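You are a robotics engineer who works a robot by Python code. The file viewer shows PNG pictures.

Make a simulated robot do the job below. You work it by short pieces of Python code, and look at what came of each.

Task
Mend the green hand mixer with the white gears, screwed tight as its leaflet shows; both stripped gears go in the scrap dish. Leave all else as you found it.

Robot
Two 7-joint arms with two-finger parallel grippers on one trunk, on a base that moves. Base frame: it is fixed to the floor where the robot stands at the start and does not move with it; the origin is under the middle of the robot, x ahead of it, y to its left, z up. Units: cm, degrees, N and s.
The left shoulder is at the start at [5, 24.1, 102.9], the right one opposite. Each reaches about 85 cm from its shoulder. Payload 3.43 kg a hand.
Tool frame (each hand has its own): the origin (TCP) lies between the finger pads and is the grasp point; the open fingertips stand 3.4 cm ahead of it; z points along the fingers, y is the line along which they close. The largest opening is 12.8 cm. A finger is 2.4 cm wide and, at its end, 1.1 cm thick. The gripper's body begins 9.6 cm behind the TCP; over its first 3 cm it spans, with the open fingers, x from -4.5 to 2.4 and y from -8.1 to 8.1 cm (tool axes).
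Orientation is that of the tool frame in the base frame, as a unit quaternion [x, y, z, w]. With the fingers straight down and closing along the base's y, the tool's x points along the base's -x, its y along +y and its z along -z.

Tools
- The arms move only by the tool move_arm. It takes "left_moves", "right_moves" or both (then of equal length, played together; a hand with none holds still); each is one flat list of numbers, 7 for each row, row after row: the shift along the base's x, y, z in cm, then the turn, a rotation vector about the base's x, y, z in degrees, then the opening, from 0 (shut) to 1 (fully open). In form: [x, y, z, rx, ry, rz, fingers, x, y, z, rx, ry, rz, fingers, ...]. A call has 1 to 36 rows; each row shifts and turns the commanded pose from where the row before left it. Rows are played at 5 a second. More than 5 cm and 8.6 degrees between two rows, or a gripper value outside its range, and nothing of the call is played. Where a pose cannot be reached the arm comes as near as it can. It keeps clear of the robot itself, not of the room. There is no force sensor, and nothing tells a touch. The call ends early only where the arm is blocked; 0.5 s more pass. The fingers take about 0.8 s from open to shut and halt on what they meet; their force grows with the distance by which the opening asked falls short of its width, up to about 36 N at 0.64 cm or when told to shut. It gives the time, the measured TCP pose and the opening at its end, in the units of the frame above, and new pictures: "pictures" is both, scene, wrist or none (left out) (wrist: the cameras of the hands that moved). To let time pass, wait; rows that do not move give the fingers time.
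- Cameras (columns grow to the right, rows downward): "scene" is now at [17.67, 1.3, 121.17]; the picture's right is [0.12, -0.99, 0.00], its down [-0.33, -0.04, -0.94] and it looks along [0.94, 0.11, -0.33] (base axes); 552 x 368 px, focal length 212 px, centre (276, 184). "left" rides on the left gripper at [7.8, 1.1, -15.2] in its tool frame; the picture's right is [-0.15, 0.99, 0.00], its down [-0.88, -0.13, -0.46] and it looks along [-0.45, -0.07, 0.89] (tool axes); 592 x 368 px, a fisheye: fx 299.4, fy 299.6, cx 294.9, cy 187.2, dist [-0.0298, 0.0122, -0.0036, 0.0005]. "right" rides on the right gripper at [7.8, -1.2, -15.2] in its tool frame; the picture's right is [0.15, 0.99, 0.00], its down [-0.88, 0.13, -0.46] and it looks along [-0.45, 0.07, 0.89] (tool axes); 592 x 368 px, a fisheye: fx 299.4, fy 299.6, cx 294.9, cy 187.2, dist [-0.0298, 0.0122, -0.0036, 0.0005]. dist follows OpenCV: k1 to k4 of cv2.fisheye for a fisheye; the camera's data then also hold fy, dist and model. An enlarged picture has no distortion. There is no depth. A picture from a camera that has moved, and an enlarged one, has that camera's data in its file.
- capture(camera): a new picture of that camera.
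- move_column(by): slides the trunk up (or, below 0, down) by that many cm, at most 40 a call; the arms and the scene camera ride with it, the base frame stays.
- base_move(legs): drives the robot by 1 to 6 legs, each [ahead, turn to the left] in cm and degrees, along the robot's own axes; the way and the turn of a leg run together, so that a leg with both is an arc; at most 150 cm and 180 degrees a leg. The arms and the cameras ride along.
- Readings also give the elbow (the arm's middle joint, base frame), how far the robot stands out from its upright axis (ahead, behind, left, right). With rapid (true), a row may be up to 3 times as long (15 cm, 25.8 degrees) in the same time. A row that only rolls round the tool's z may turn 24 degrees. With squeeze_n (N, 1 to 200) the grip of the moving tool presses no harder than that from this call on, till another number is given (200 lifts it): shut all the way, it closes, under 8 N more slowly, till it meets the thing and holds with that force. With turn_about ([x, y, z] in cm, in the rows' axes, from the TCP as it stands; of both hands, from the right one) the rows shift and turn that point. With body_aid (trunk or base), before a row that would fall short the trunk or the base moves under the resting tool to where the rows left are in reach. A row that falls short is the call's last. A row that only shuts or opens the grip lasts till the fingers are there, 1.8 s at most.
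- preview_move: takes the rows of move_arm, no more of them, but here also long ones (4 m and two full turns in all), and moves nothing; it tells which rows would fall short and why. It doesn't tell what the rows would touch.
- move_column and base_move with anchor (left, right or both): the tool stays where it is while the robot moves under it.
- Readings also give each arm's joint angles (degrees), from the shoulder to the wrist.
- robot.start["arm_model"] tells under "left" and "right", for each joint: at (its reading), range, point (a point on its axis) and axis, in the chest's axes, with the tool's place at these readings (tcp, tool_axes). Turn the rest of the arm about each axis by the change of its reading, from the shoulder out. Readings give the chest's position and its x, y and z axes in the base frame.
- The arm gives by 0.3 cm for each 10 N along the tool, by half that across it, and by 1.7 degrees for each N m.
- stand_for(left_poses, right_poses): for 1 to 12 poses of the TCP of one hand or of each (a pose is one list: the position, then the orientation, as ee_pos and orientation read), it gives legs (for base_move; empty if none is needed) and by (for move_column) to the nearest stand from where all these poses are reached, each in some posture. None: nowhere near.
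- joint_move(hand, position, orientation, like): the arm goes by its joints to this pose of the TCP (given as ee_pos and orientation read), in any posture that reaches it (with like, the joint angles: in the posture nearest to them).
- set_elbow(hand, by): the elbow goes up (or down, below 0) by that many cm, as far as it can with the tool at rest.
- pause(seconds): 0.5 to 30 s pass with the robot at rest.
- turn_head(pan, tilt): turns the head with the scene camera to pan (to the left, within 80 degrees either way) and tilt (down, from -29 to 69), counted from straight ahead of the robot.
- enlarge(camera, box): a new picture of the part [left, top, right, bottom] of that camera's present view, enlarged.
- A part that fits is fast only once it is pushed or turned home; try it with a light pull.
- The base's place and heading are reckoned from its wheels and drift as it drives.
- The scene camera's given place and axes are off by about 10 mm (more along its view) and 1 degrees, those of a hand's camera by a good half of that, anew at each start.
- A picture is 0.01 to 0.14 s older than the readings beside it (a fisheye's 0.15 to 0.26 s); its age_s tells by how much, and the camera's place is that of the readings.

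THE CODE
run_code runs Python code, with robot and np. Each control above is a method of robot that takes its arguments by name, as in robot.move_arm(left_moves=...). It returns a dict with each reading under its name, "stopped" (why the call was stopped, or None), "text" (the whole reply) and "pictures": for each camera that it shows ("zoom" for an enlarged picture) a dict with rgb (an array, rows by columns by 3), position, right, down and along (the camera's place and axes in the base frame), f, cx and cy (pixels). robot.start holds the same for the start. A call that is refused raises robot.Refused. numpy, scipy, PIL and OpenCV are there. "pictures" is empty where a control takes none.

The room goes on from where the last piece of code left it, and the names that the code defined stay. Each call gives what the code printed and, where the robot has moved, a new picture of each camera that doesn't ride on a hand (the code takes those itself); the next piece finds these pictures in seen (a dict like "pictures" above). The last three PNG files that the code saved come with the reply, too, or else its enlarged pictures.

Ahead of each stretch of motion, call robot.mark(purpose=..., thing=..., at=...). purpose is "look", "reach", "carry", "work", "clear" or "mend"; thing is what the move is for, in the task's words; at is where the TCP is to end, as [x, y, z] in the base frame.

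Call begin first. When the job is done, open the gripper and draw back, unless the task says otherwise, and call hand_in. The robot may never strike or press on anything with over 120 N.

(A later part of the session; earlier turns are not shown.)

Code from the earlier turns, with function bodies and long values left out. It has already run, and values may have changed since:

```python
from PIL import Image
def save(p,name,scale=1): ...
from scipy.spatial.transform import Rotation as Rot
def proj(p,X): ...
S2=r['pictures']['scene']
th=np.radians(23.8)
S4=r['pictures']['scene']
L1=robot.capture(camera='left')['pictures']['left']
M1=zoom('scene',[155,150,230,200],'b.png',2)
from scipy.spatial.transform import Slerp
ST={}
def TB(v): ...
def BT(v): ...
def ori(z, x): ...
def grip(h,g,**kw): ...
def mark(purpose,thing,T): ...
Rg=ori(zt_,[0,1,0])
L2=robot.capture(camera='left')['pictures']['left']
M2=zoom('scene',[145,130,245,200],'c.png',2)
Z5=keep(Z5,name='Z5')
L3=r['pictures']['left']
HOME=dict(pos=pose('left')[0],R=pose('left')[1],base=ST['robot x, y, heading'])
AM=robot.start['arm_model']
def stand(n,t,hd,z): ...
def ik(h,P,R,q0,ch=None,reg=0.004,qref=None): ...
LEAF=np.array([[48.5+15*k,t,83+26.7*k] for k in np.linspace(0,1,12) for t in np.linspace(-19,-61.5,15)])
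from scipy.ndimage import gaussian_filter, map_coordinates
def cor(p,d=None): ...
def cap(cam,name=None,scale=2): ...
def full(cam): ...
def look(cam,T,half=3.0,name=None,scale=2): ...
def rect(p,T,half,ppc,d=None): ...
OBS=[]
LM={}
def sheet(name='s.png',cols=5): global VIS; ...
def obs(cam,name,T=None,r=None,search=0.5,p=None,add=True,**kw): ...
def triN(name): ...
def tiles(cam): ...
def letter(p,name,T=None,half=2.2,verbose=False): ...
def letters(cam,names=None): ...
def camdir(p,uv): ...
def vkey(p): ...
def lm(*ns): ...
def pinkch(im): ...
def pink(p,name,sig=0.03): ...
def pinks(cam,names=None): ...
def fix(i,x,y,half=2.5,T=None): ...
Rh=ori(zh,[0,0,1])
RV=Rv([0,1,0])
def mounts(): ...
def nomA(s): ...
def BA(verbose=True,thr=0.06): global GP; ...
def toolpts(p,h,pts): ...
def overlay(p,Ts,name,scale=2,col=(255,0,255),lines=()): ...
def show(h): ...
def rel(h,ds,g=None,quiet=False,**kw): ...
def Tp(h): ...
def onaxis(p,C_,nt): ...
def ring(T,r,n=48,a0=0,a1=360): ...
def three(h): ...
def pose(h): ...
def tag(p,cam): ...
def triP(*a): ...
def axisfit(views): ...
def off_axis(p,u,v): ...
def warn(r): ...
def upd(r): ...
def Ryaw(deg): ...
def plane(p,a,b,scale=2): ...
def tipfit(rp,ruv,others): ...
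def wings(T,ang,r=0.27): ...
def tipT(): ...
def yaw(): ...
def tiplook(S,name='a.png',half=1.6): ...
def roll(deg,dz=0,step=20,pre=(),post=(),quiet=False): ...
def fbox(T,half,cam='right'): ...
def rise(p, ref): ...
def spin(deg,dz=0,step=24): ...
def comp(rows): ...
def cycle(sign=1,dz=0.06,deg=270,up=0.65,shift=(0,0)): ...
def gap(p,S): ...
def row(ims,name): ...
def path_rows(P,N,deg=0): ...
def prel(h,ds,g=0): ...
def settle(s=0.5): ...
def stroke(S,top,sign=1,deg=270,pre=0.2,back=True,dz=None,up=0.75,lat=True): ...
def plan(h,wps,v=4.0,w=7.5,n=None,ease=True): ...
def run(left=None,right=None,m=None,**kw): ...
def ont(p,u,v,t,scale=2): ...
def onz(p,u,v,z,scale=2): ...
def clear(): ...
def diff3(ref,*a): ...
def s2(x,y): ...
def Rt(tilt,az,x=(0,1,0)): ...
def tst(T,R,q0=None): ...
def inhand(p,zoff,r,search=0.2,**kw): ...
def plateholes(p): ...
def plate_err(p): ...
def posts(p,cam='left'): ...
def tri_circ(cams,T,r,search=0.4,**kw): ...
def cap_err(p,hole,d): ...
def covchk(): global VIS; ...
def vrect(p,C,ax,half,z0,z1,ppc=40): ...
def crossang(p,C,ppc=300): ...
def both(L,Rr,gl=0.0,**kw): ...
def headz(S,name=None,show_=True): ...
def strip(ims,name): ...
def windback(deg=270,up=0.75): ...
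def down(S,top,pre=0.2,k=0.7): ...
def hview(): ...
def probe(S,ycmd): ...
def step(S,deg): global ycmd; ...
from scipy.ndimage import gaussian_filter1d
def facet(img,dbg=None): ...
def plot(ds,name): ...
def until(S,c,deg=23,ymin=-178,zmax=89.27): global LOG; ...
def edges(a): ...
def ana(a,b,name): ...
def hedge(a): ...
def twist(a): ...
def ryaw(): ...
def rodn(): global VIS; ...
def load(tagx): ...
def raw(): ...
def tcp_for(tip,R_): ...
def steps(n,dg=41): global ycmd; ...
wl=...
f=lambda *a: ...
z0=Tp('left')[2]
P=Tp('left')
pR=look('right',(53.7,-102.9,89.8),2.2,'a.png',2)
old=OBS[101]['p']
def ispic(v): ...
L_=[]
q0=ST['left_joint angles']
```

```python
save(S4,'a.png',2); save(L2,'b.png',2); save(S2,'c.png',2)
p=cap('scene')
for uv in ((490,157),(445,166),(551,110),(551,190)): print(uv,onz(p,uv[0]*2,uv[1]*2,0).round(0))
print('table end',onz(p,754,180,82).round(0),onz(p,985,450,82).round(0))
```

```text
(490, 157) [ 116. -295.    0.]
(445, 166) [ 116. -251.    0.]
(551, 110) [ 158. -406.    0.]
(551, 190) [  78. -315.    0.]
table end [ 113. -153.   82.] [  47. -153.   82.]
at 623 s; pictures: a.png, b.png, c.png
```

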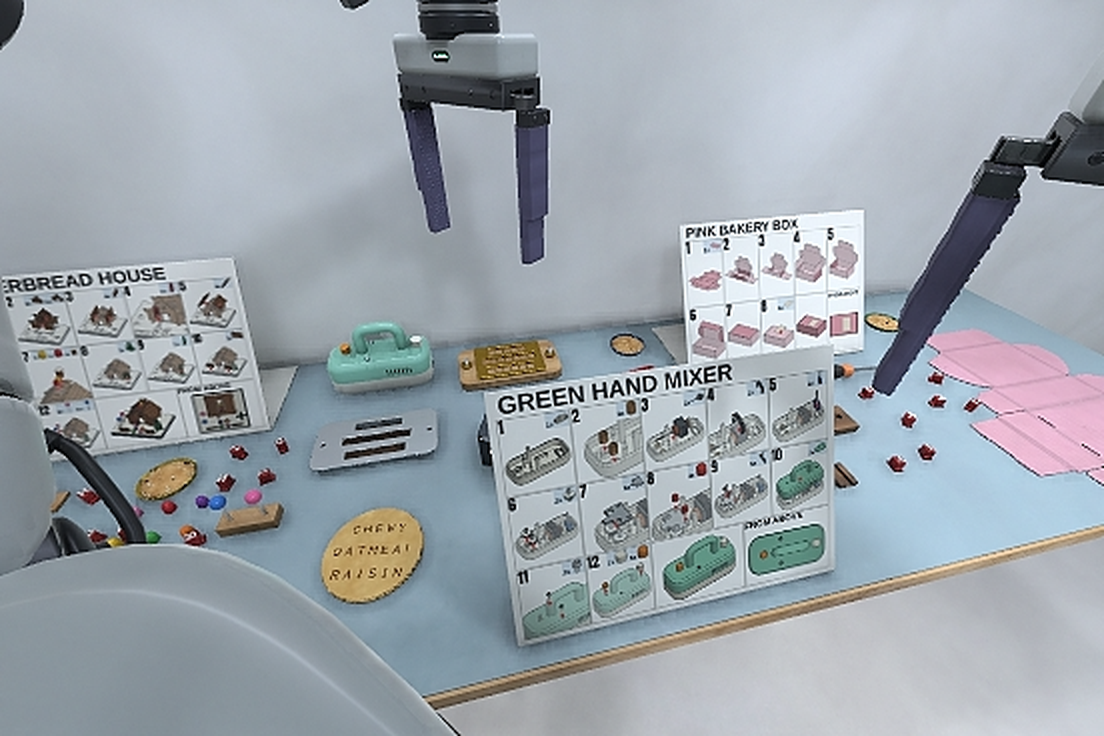

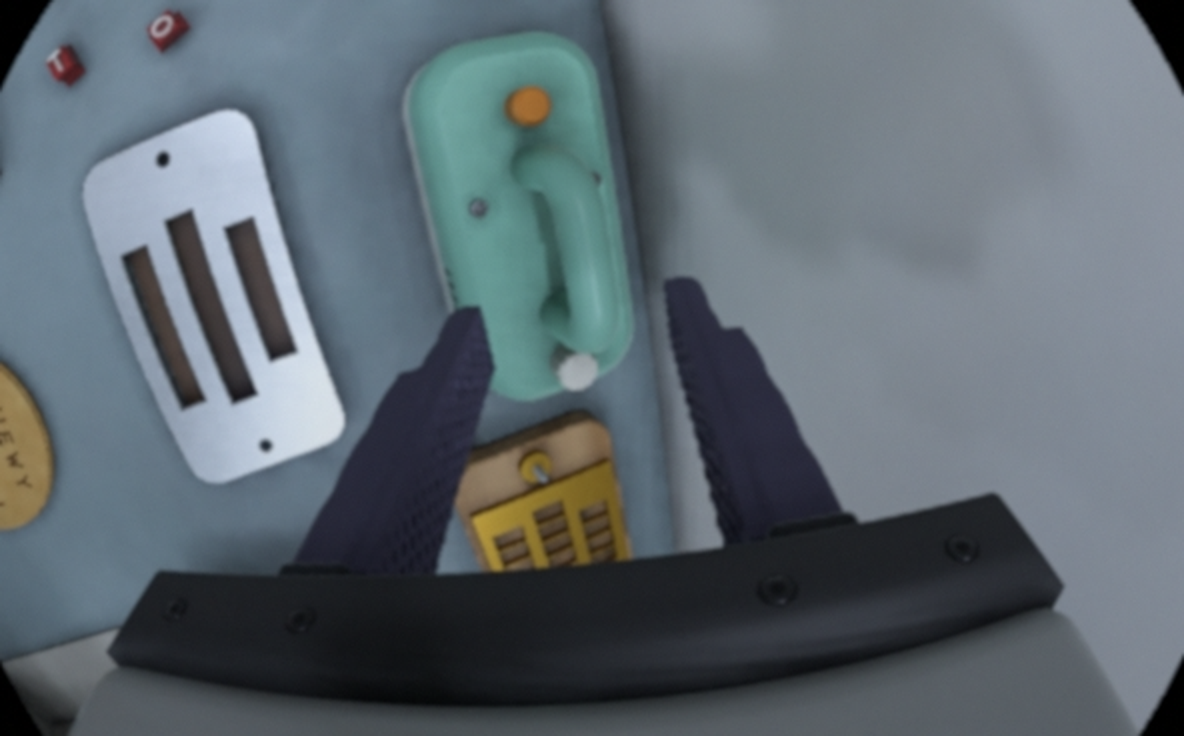

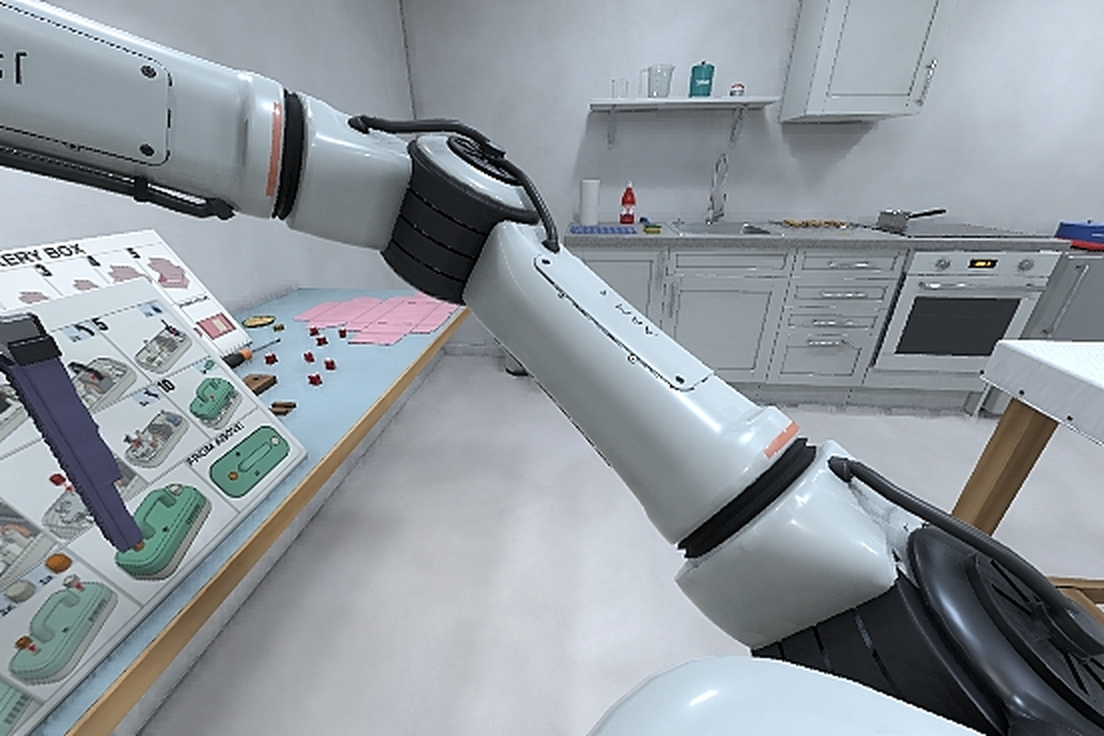

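```python
print('other table corners',[onz(S2,*uv,76).round(0) for uv in ((1003,340),(1103,345),(1103,405))])
mark('clear','white knob',(53.7,-102.9,97))
rel('left',[(0,0,0.42)],quiet=True); grip('left',0.27)
P=Tp('left'); zg_=BT(Rg.apply([0,0,1])); print(zg_,BT(Rg.apply([1,0,0]))); HG=np.array([53.33,-96.6,95.55])
Rq=Slerp([0,1],Rot.concatenate([RV,Rg]))
wl=[(TB(P+[0,-0.1,3.5]),RV,0.3,2.2),(TB((52.9,-101.5,99.3)),Rq(0.35),0.36),(TB(HG-zg_*4.2),Rg,0.36),(TB(HG),Rg,0.34,2.0)]
run(left=wl,m=('reach','mixer',HG)); settle(); show('left')
cap('right','a.png'); look('right',(53.7,-102.9,89.8),2.2,'b.png',2); cap('left','c.png')
```

```text
Traceback (most recent call last):
  File "code251", line 2, in <module>
    print('other table corners',[onz(S2,*uv,76).round(0) for uv in ((1003,340),(1103,345),(1103,405))])
                                 ~~~^^^^^^^^^^^
  File "code108", line 3, in onz
    o,d=ray(cor(p),u/scale-.25,v/scale-.25); o=BT(o);d=BT(d); return o+d*(z-o[2])/d[2]
            ~~~^^^
  File "code37", line 6, in cor
    d=CAL[p['cam']] if d is None else d
          ~^^^^^^^
KeyError: 'cam'
at 623 s; pictures: none, as the robot has not moved
```

```python
for v_,c_ in ((S2,'scene'),(S4,'scene'),(L1,'left'),(L2,'left'),(L3,'left'),(Z5,'left'),(M1,'scene'),(M2,'scene')): v_.setdefault('cam',c_)
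print('other table corners',[onz(S2,*uv,76).round(0) for uv in ((1003,340),(1103,345),(1103,405))])
mark('clear','white knob',(53.7,-102.9,97))
rel('left',[(0,0,0.42)],quiet=True); grip('left',0.27)
P=Tp('left'); zg_=BT(Rg.apply([0,0,1])); print(zg_,BT(Rg.apply([1,0,0]))); HG=np.array([53.33,-96.6,95.55])
Rq=Slerp([0,1],Rot.concatenate([RV,Rg]))
wl=[(TB(P+[0,-0.1,3.5]),RV,0.3,2.2),(TB((52.9,-101.5,99.3)),Rq(0.35),0.36),(TB(HG-zg_*4.2),Rg,0.36),(TB(HG),Rg,0.34,2.0)]
run(left=wl,m=('reach','mixer',HG)); settle(); show('left')
cap('right','a.png'); look('right',(53.7,-102.9,89.8),2.2,'b.png',2); cap('left','c.png')
```

```text
other table corners [array([-108., -137.,   76.]), array([-131., -135.,   76.]), array([-97., -99.,  76.])]
left gap 3.48 None
[ 0.42  0.   -0.91] [0. 1. 0.]
9 rows every row is in reach
left T [53.32 -96.51 95.57] z [0.422 0.002 -0.907] x [0.005 1.000 0.005] gap 4.38 q [120 -14 -116 118 82 -65 46] elb [54 -76 136] t 626.5
left T [53.31 -96.49 95.57] z [0.421 0.003 -0.907] x [0.004 1.000 0.005] gap 4.38 q [120 -14 -116 118 82 -65 46] elb [54 -76 136] t 627.0
at 627 s; pictures: scene, a.png, b.png, c.png
```

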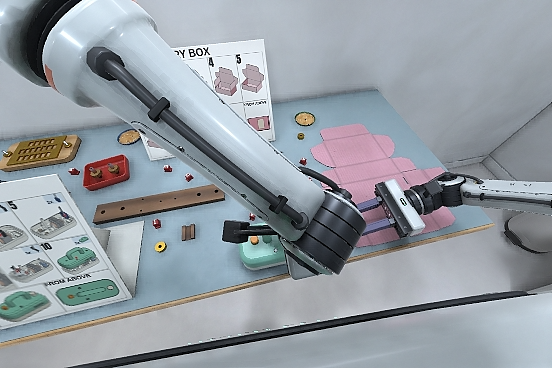

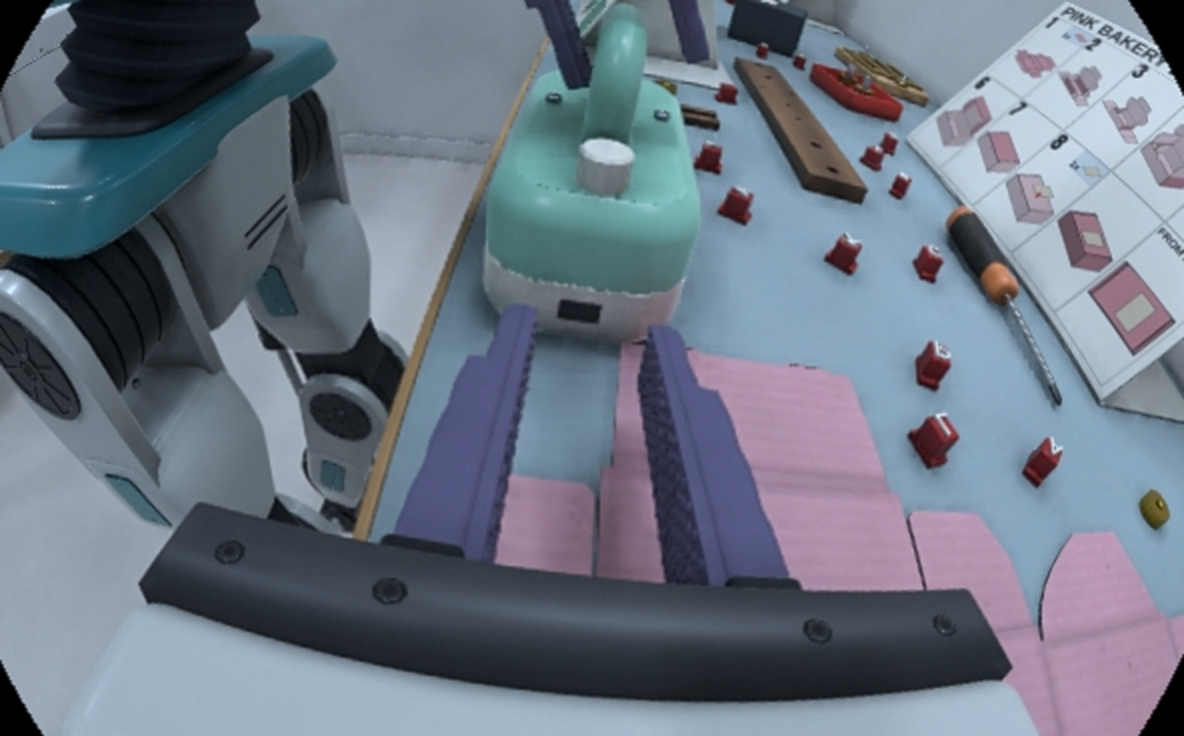

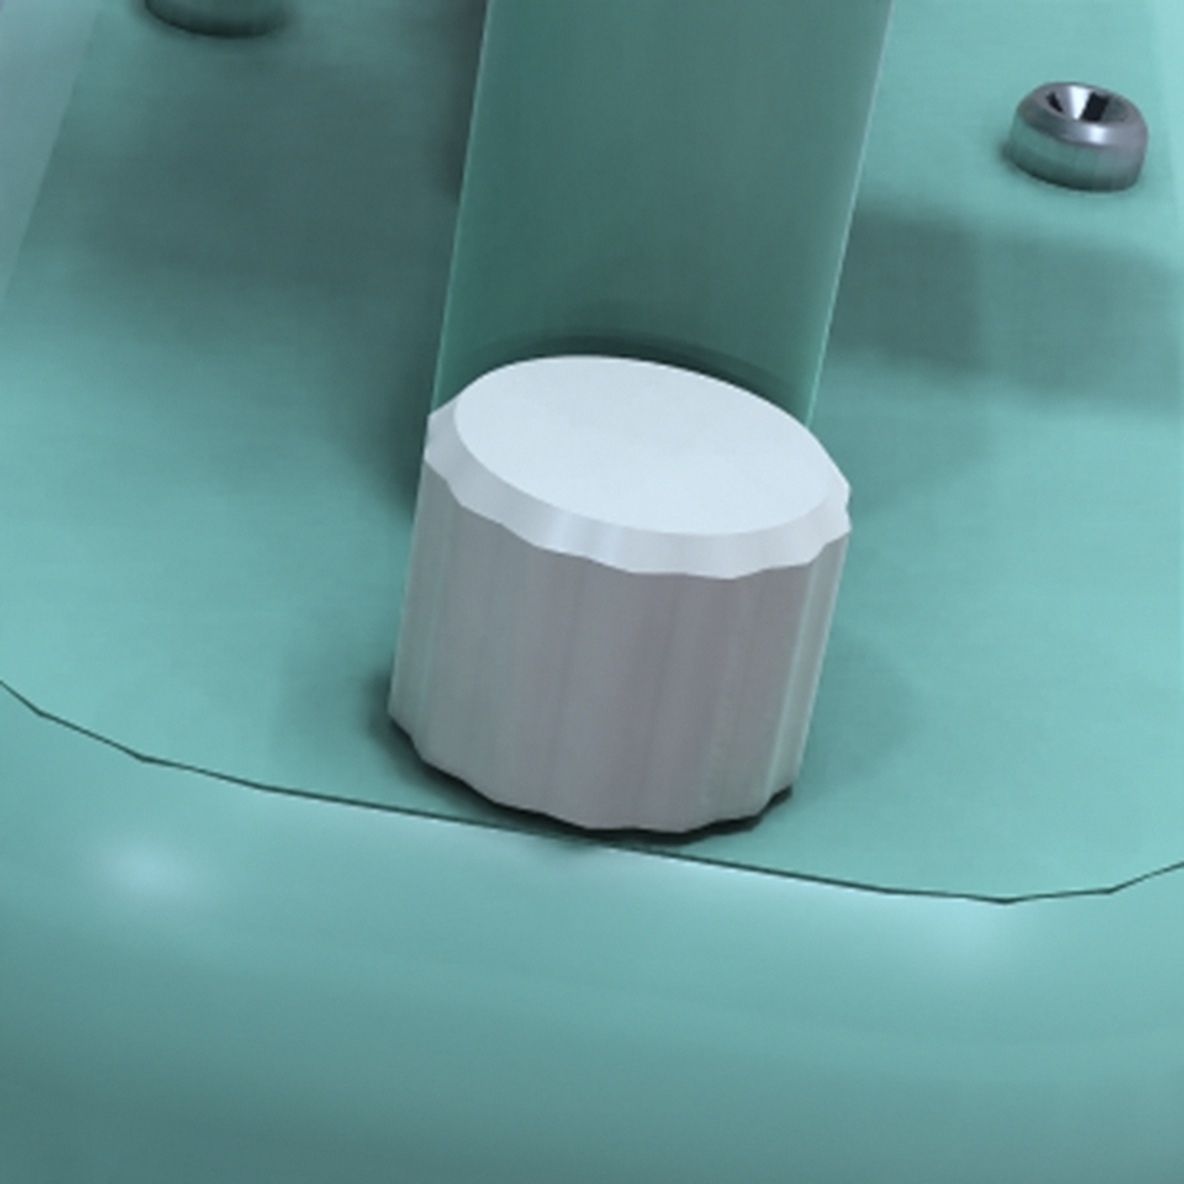

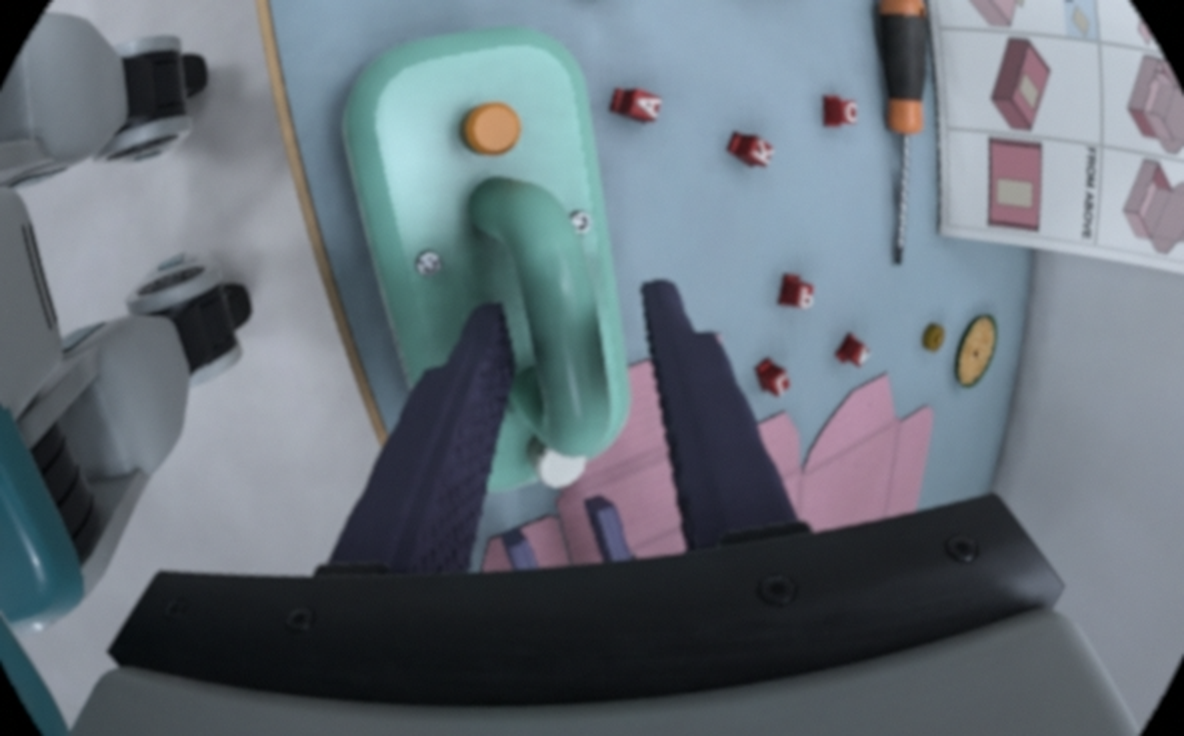

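```python
def edge_t(p,n=53.7,z=89.0,tr=(-104.9,-103.7)):
    out=[]
    for dn in (-1.8,-1.5,1.5,1.8):
        ts=np.arange(*tr,0.005); uv=proj(cor(p),TB(np.stack([np.full_like(ts,n+dn),ts,np.full_like(ts,z)],1)))
        v=map_coordinates(p['rgb'].astype(float).mean(-1),[uv[:,1],uv[:,0]],order=1); v=gaussian_filter1d(v,3)-gaussian_filter1d(v,25); out.append(ts[np.argmin(v[15:-15])+15])
    return np.round(out,3)
VIS=[]
ph=OBS[164]['p']; h=obs('right','hole',(53.62,-102.8,89.0),0.458,0.3,p=ph,add=False,arc=(-85,85),rtol=0.03); e=edge_t(ph); d0=h[1]-np.median(e); print(e,'hole to edge',d0)
pn_=look('right',(53.7,-102.9,89.8),2.4)
for nm,p,dt in (('old',OBS[101]['p'],0.0),('old2',OBS[89]['p'],0.0),('now',pn_,-0.06)):
    e=edge_t(p); c=obs('right','top',(53.7,-102.75,90.65),0.955,0.45,p=p,add=False,rtol=0.03)
    uv=proj(cor(p),TB(c))[0]; X=ont(p,uv[0]*2+.5,uv[1]*2+.5,np.median(e)+d0+dt); print(nm,e,'knob top above cover',round(X[2]-89.0,3))
sheet('c.png')
```

```text
181 right hole [  53.86 -102.4    89.  ] r 0.486 s 5.39
[-104.69 -104.71 -104.59 -104.5 ] hole to edge 2.240086869964884
181 right top [  53.6  -102.67   90.65] r 0.962 s 5.78
old [-104.68 -104.61 -104.   -103.93] knob top above cover 1.243
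181 right top [  53.61 -102.68   90.65] r 0.961 s 5.64
old2 [-104.42 -104.36 -104.83 -104.83] knob top above cover 1.446
181 right top [  53.81 -102.76   90.65] r 0.957 s 5.36
now [-104.25 -103.78 -103.78 -103.78] knob top above cover 1.134
at 627 s; pictures: c.png
```

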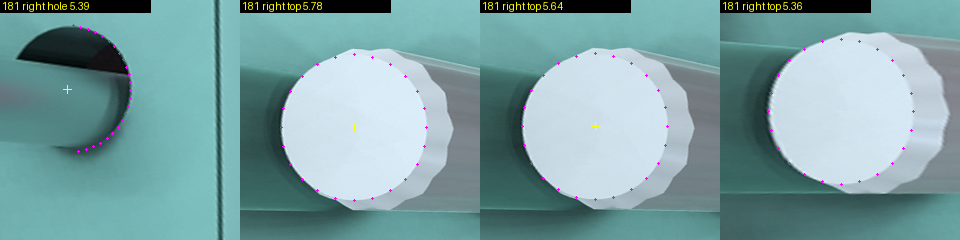

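```python
def edge_t(p,n=53.7,z=89.0,tr=(-104.4,-103.3),dns=(-1.5,-1.2,1.2,1.5)):
    out=[]
    for dn in dns:
        ts=np.arange(*tr,0.005); uv=proj(cor(p),TB(np.stack([np.full_like(ts,n+dn),ts,np.full_like(ts,z)],1)))
        v=map_coordinates(p['rgb'].astype(float).mean(-1),[uv[:,1],uv[:,0]],order=1,mode='nearest'); v=gaussian_filter1d(v,3)-gaussian_filter1d(v,25); out.append(ts[np.argmin(v[15:-15])+15])
    return np.round(out,3)
VIS=[]
h=obs('right','hole',(53.8,-102.4,89.0),0.47,0.3,p=ph,add=False,arc=(-85,85),rtol=0.05); e=edge_t(ph,h[0],dns=(-1,-.5,.5,1)); d0=h[1]-np.median(e); print(e,'hole to edge',d0, 'scaled',d0*0.458/0.486)
d0=d0*0.458/0.486
for nm,p,dt in (('old',OBS[101]['p'],0.0),('old2',OBS[89]['p'],0.0),('now',pn_,-0.06)):
    e=edge_t(p); c=obs('right','top',(53.7,-102.75,90.65),0.955,0.45,p=p,add=False,rtol=0.03)
    uv=proj(cor(p),TB(c))[0]; X=ont(p,uv[0]*2+.5,uv[1]*2+.5,np.median(e)+d0+dt); print(nm,e,'knob top above cover',round(X[2]-89.0,3))
strip([Image.fromarray(rect(p,(53.7,-103.3,89.0),1.8,130)) for p in (ph,OBS[101]['p'],pn_)],'c.png')
```

```text
181 right hole [  53.87 -102.42   89.  ] r 0.463 s 5.58
[-103.57 -103.56 -103.55 -103.54] hole to edge 1.1292811698695573 scaled 1.0642197032927103
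181 right top [  53.6  -102.67   90.65] r 0.962 s 5.78
old [-103.74 -103.74 -103.72 -103.72] knob top above cover 1.65
181 right top [  53.61 -102.68   90.65] r 0.961 s 5.64
old2 [-103.75 -103.75 -103.76 -103.47] knob top above cover 1.651
181 right top [  53.81 -102.76   90.65] r 0.957 s 5.36
now [-103.75 -103.75 -103.77 -103.77] knob top above cover 1.645
at 627 s; pictures: c.png
```

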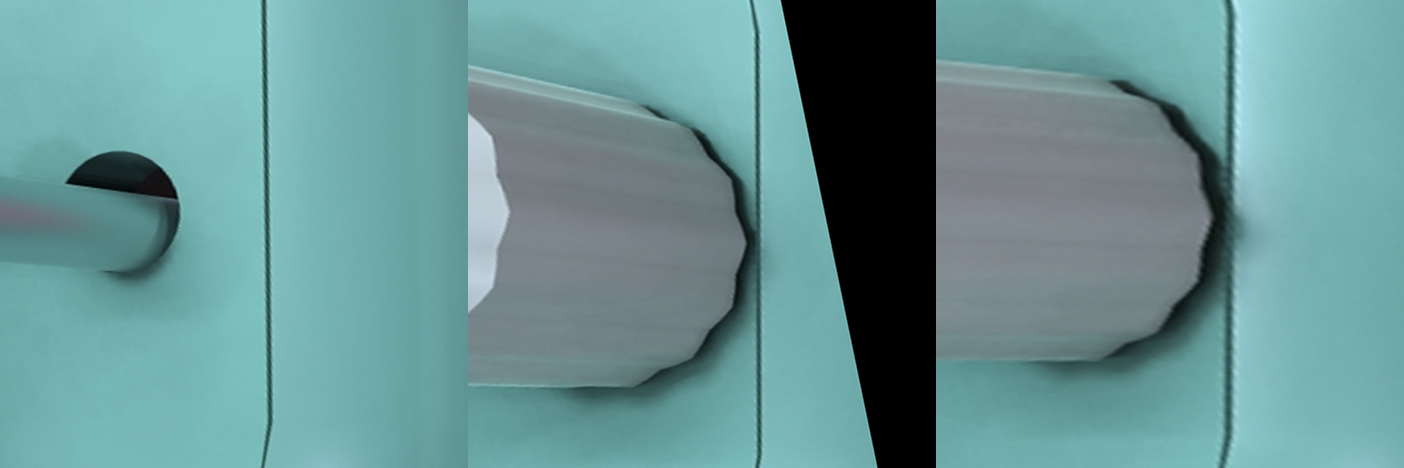

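```python
seam0=look('right',(53.7,-106,85.3),4.5)
grip('left',0.0); GP=Tp('left'); GPR=pose('left')[1]
Lg=cap('left')
mark('carry','mixer',(102.04,0.13,95.54))
rel('left',[(0,0,0.5),(0,0,0.9),(0,0,0.7),(0,0,0)]); settle(); show('left')
seam1=look('right',(53.7,-106,87.3),4.5,'a.png',2); cap('right','b.png'); Lg1=cap('left','c.png')
```

```text
left gap 1.81 None
left T [53.30 -96.61 97.70] z [0.420 0.001 -0.908] x [0.006 1.000 0.004] gap 1.81 q [121 -12 -113 119 85 -67 43] elb [54 -75 138] t 629.8
left T [53.31 -96.61 97.70] z [0.420 0.001 -0.908] x [0.005 1.000 0.003] gap 1.81 q [121 -12 -113 119 85 -67 43] elb [54 -75 138] t 630.3
at 630 s; pictures: scene, a.png, b.png, c.png
```

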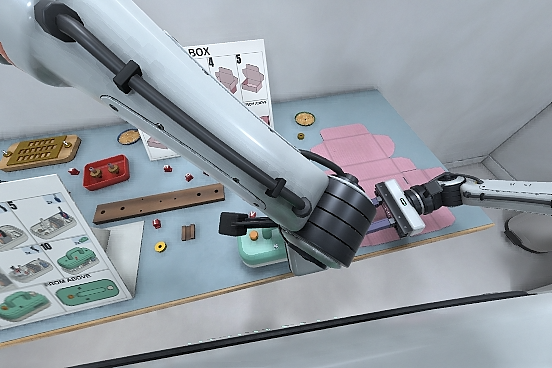

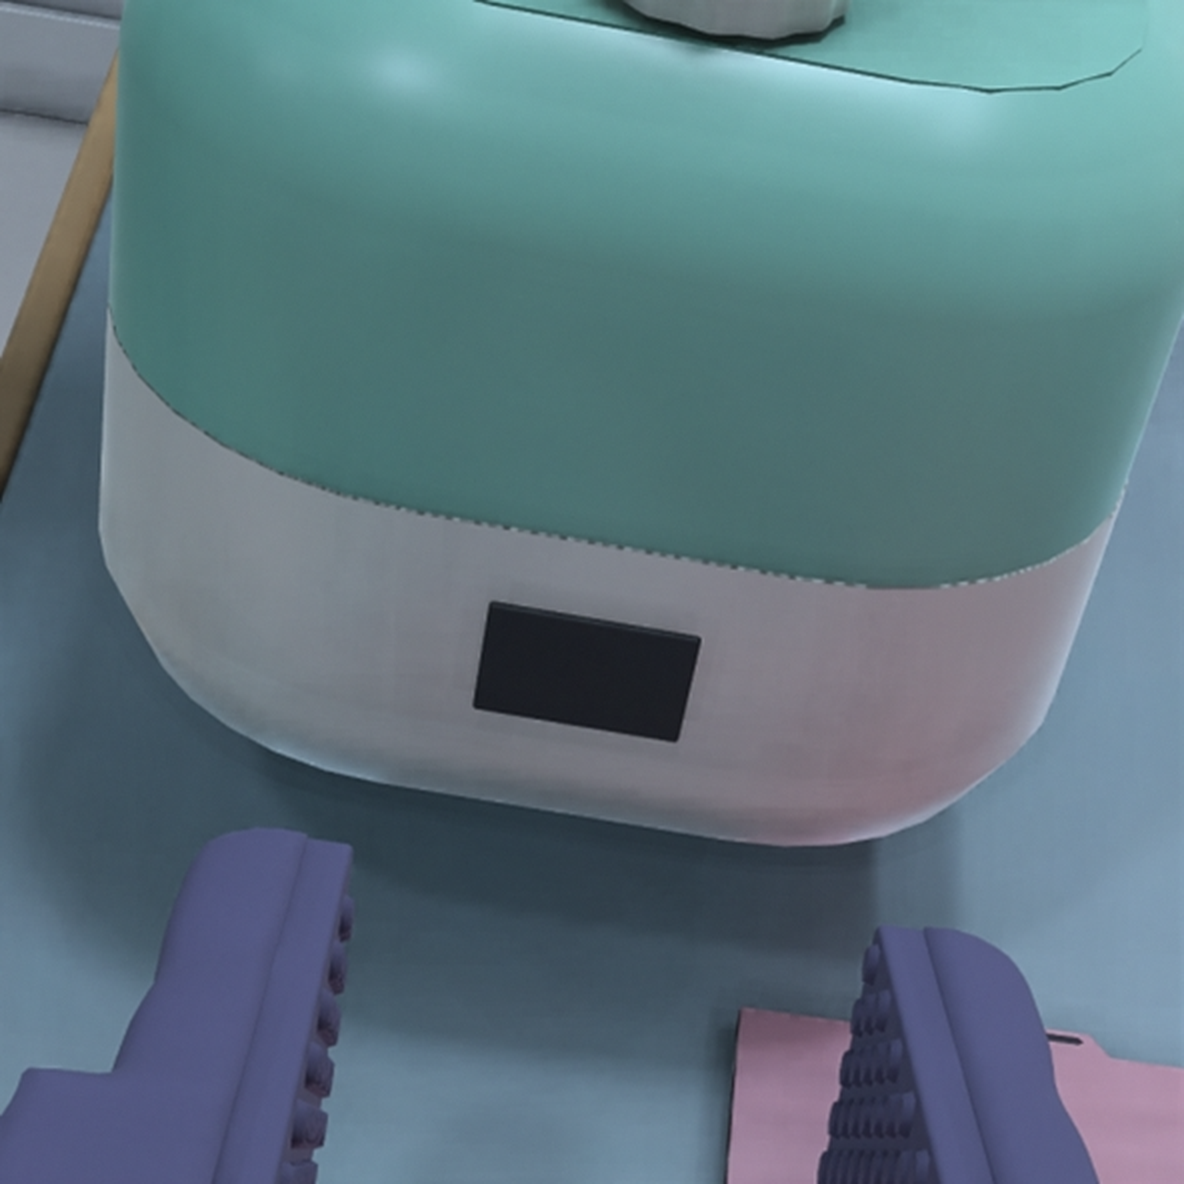

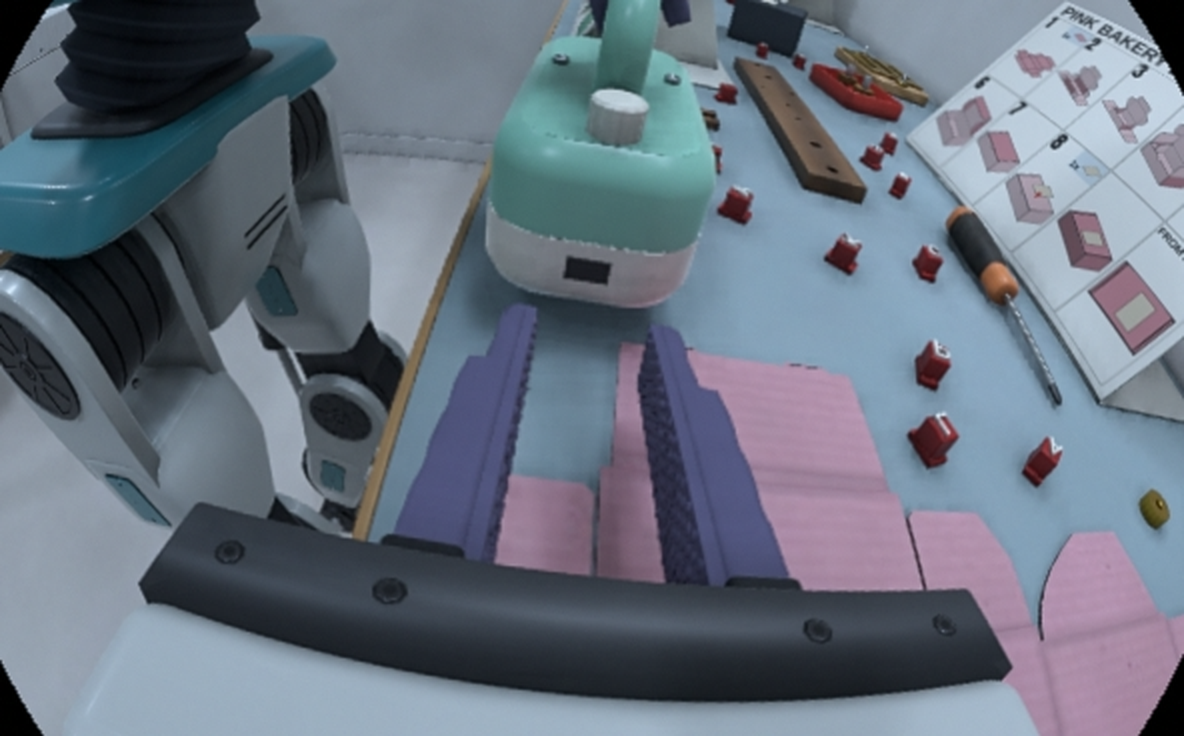

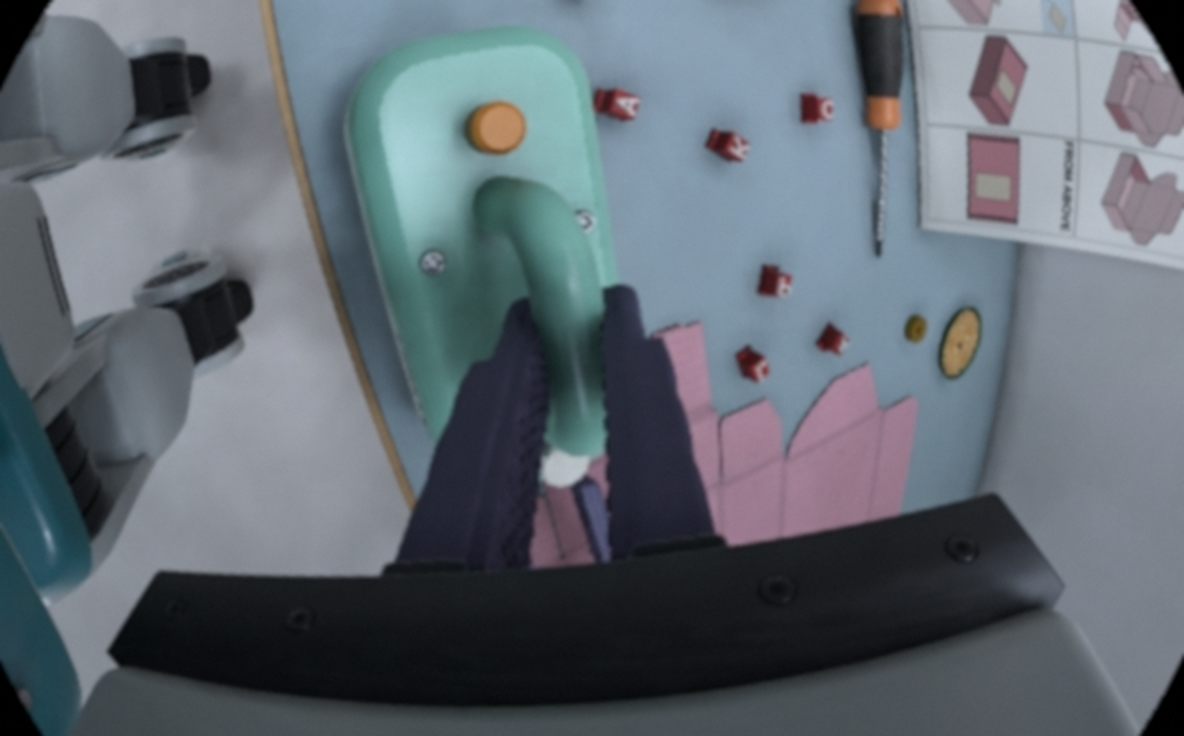

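```python
wl=[(TB((55,-95,106)),Rg,0.0,3.0),(TB((63,-82,123)),Rg,0.0,3.5),(TB((66,-73,128)),Rg,0.0,3.0)]
wr=[(TB((53,-116,92)),Rh,0.29),(TB((50,-114,102)),Rh,0.29)]
run(left=wl,right=wr,m=('carry','mixer',(102.04,0.13,95.54))); settle(); show('left'); print(clear(),ST['stands out'],ST['chest position'],ST['robot x, y, heading'])
cap('left','a.png'); look('scene',(87.5,-48.5,83),7,'b.png',2); cap('scene','c.png')
```

```text
14 rows every row is in reach
left T [66.20 -72.90 128.05] z [0.423 0.002 -0.906] x [-0.003 1.000 0.001] gap 1.8 q [140 44 -97 108 110 -96 -23] elb [46 -46 140] t 634.1
right T [50.03 -113.98 102.00] z [-0.005 0.947 -0.322] x [-0.003 0.322 0.947] gap 3.74 q [74 93 -99 116 -21 64 -107] elb [24 -144 122] t 634.1
left T [66.19 -72.90 128.06] z [0.423 0.002 -0.906] x [-0.003 1.000 0.001] gap 1.8 q [140 44 -97 108 110 -96 -23] elb [46 -46 140] t 634.6
33.9 [46.1, 28.0, 50.5, 61.0] [56.29, -72.45, 122.29] [56.67, -72.22, 19.9]
at 635 s; pictures: scene, a.png, b.png, c.png
```

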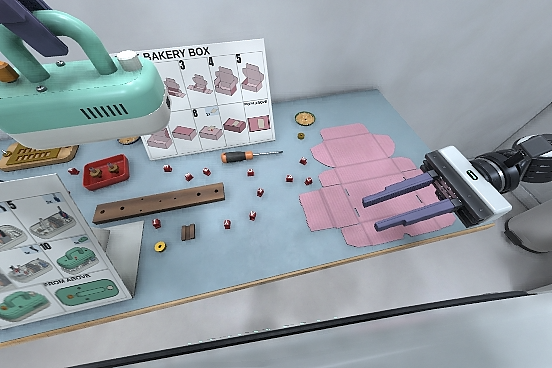

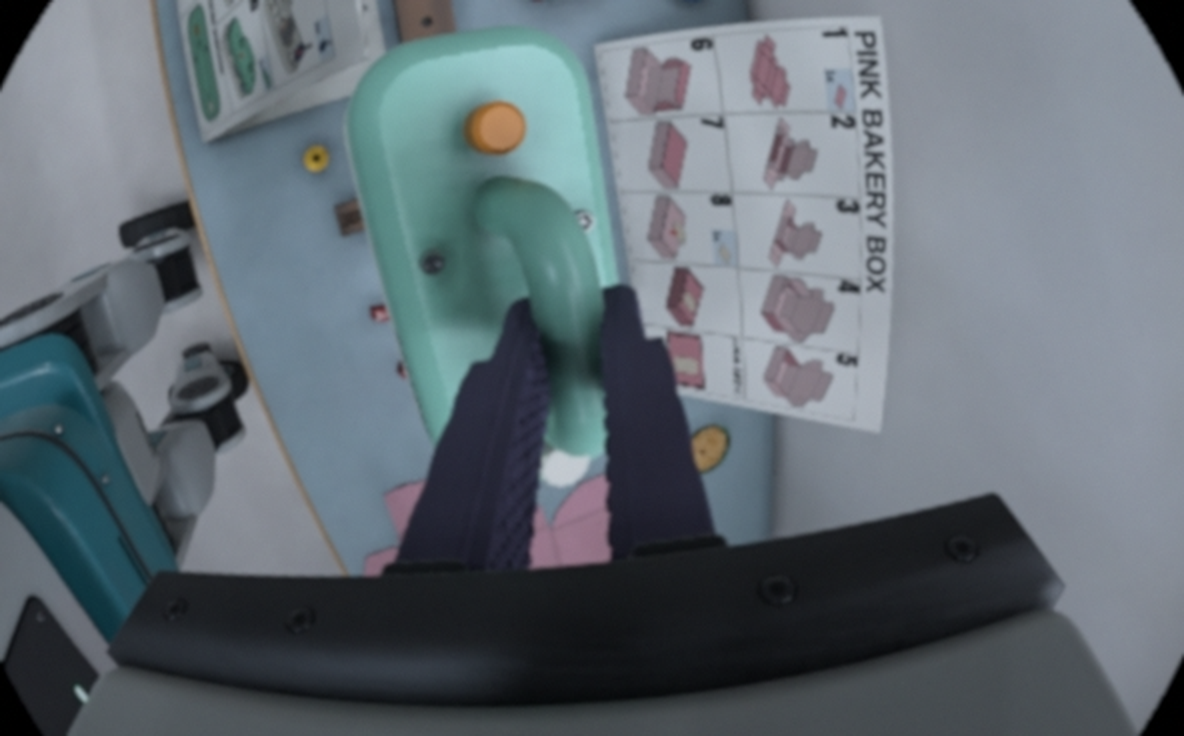

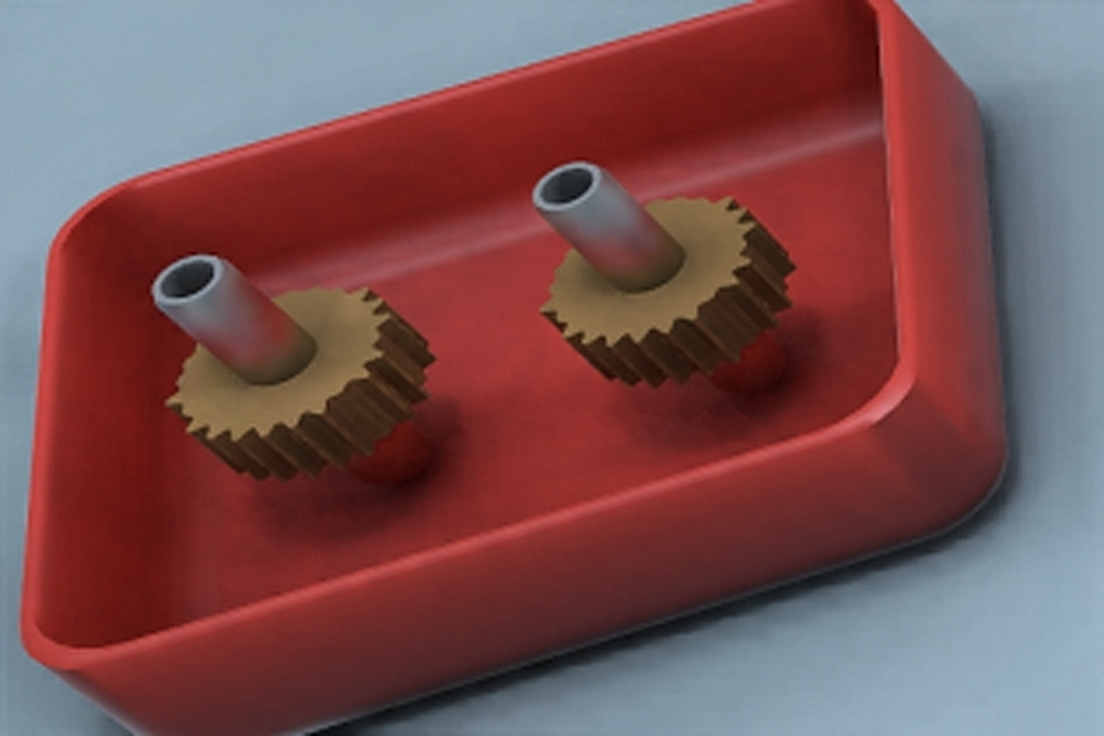

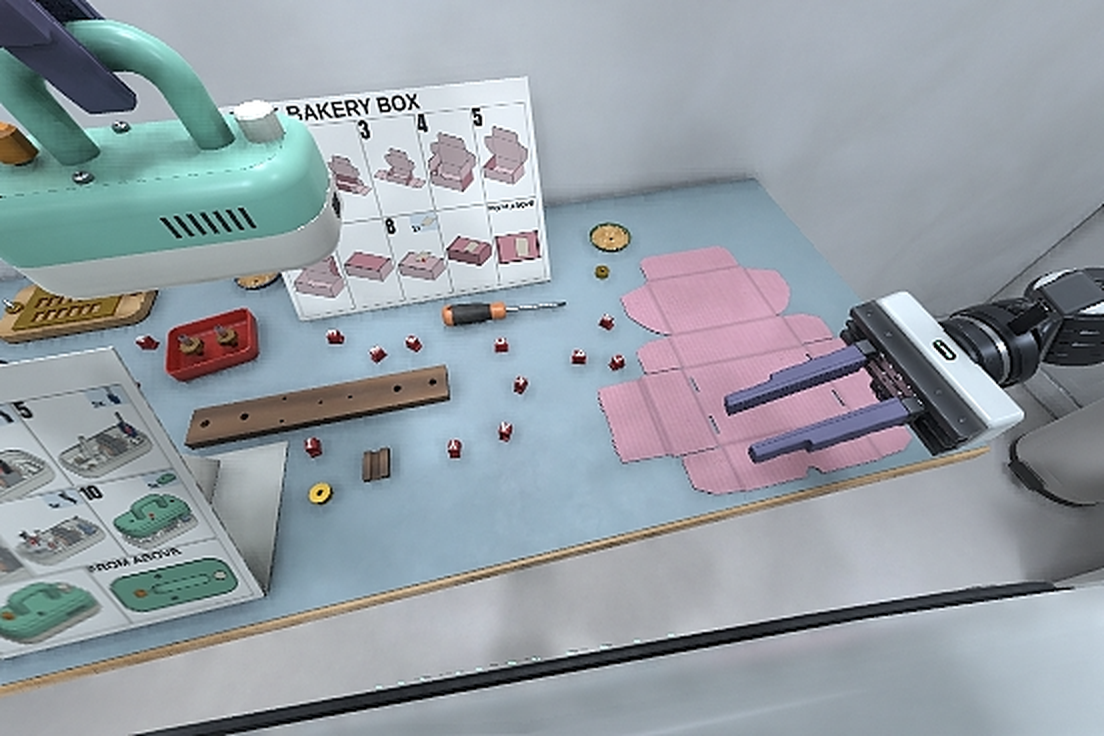

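```python
a=np.array(S4['along']); pan0=np.degrees(np.arctan2(a[1],a[0]))-HOME['base'][2]; tilt0=np.degrees(-np.arcsin(a[2])); print(pan0,tilt0)
r=upd(robot.base_move(legs=[[-8,-86],[-68,0],[-4,41]])); print(r['stopped'],ST['robot x, y, heading'],BT([*ST['robot x, y, heading'][:2],0]),ST['robot x, y, heading'][2]-np.degrees(th)); show('left'); show('right')
r=upd(robot.turn_head(pan=float(round(pan0+6)),tilt=float(round(tilt0+3))))
S5=cap('scene','a.png'); L5=cap('left','b.png')
```

```text
37.925041558502684 37.94465447101466
None [17.97, -3.34, -25.2] [ 15.09 -10.31   0.  ] -49.0
left T [57.75 -29.94 128.13] z [0.295 -0.298 -0.908] x [0.709 0.705 -0.002] gap 1.8 q [140 44 -97 107 110 -96 -23] elb [62 3 140] t 644.1
right T [17.20 -47.36 102.02] z [0.668 0.670 -0.323] x [0.229 0.228 0.946] gap 3.74 q [74 93 -99 116 -22 64 -107] elb [-23 -50 122] t 644.1
at 646 s; pictures: scene, a.png, b.png
```

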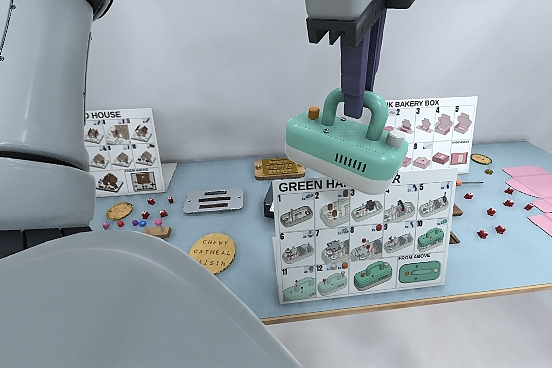

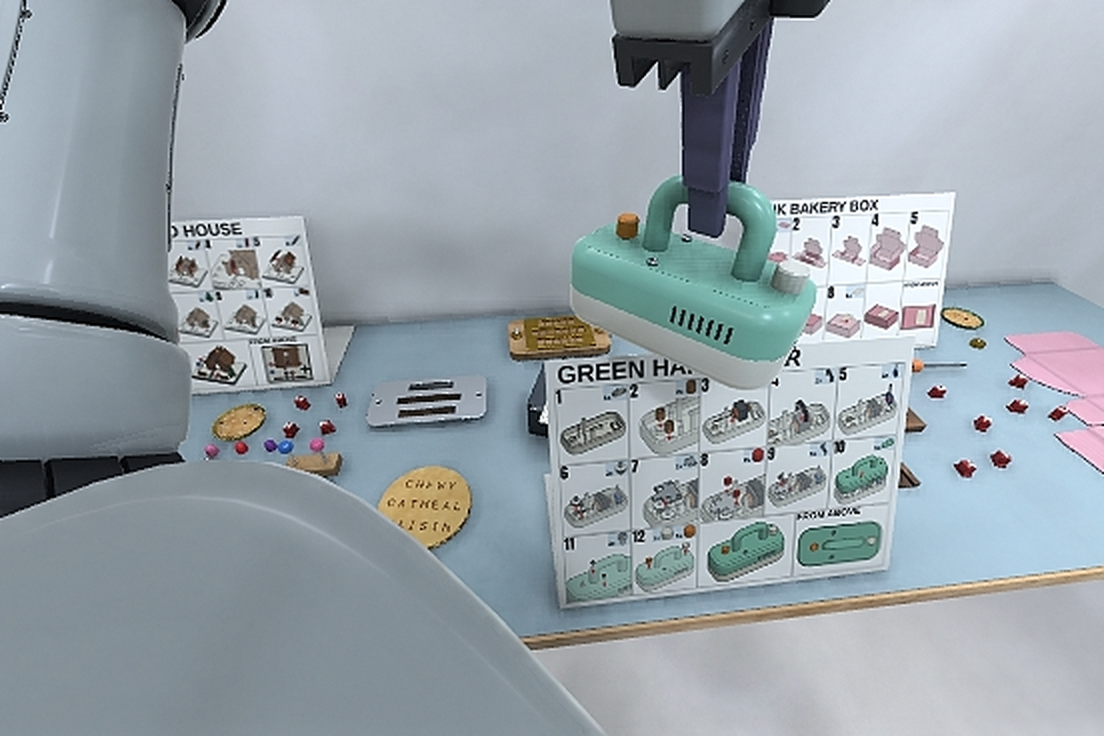

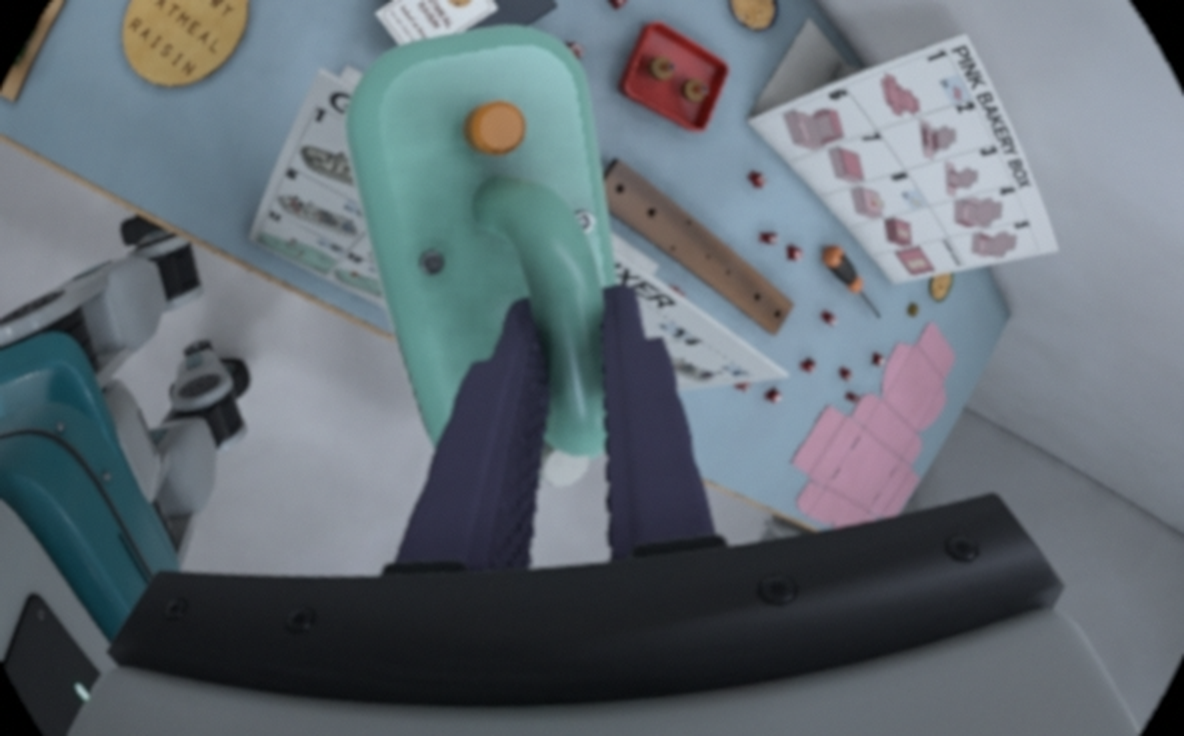

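```python
pz=look('scene',(92,-2,83),24)
C0=(88,-2,83.0)
A=rect(S4,C0,26,12); B=rect(pz,C0,26,12); Cc=rect(L2,C0,26,12); D=rect(L1,C0,26,12)
strip([Image.fromarray(x) for x in (A,B,Cc)],'a.png'); save(pz,'b.png',2)
```

```text
at 646 s; pictures: a.png, b.png
```

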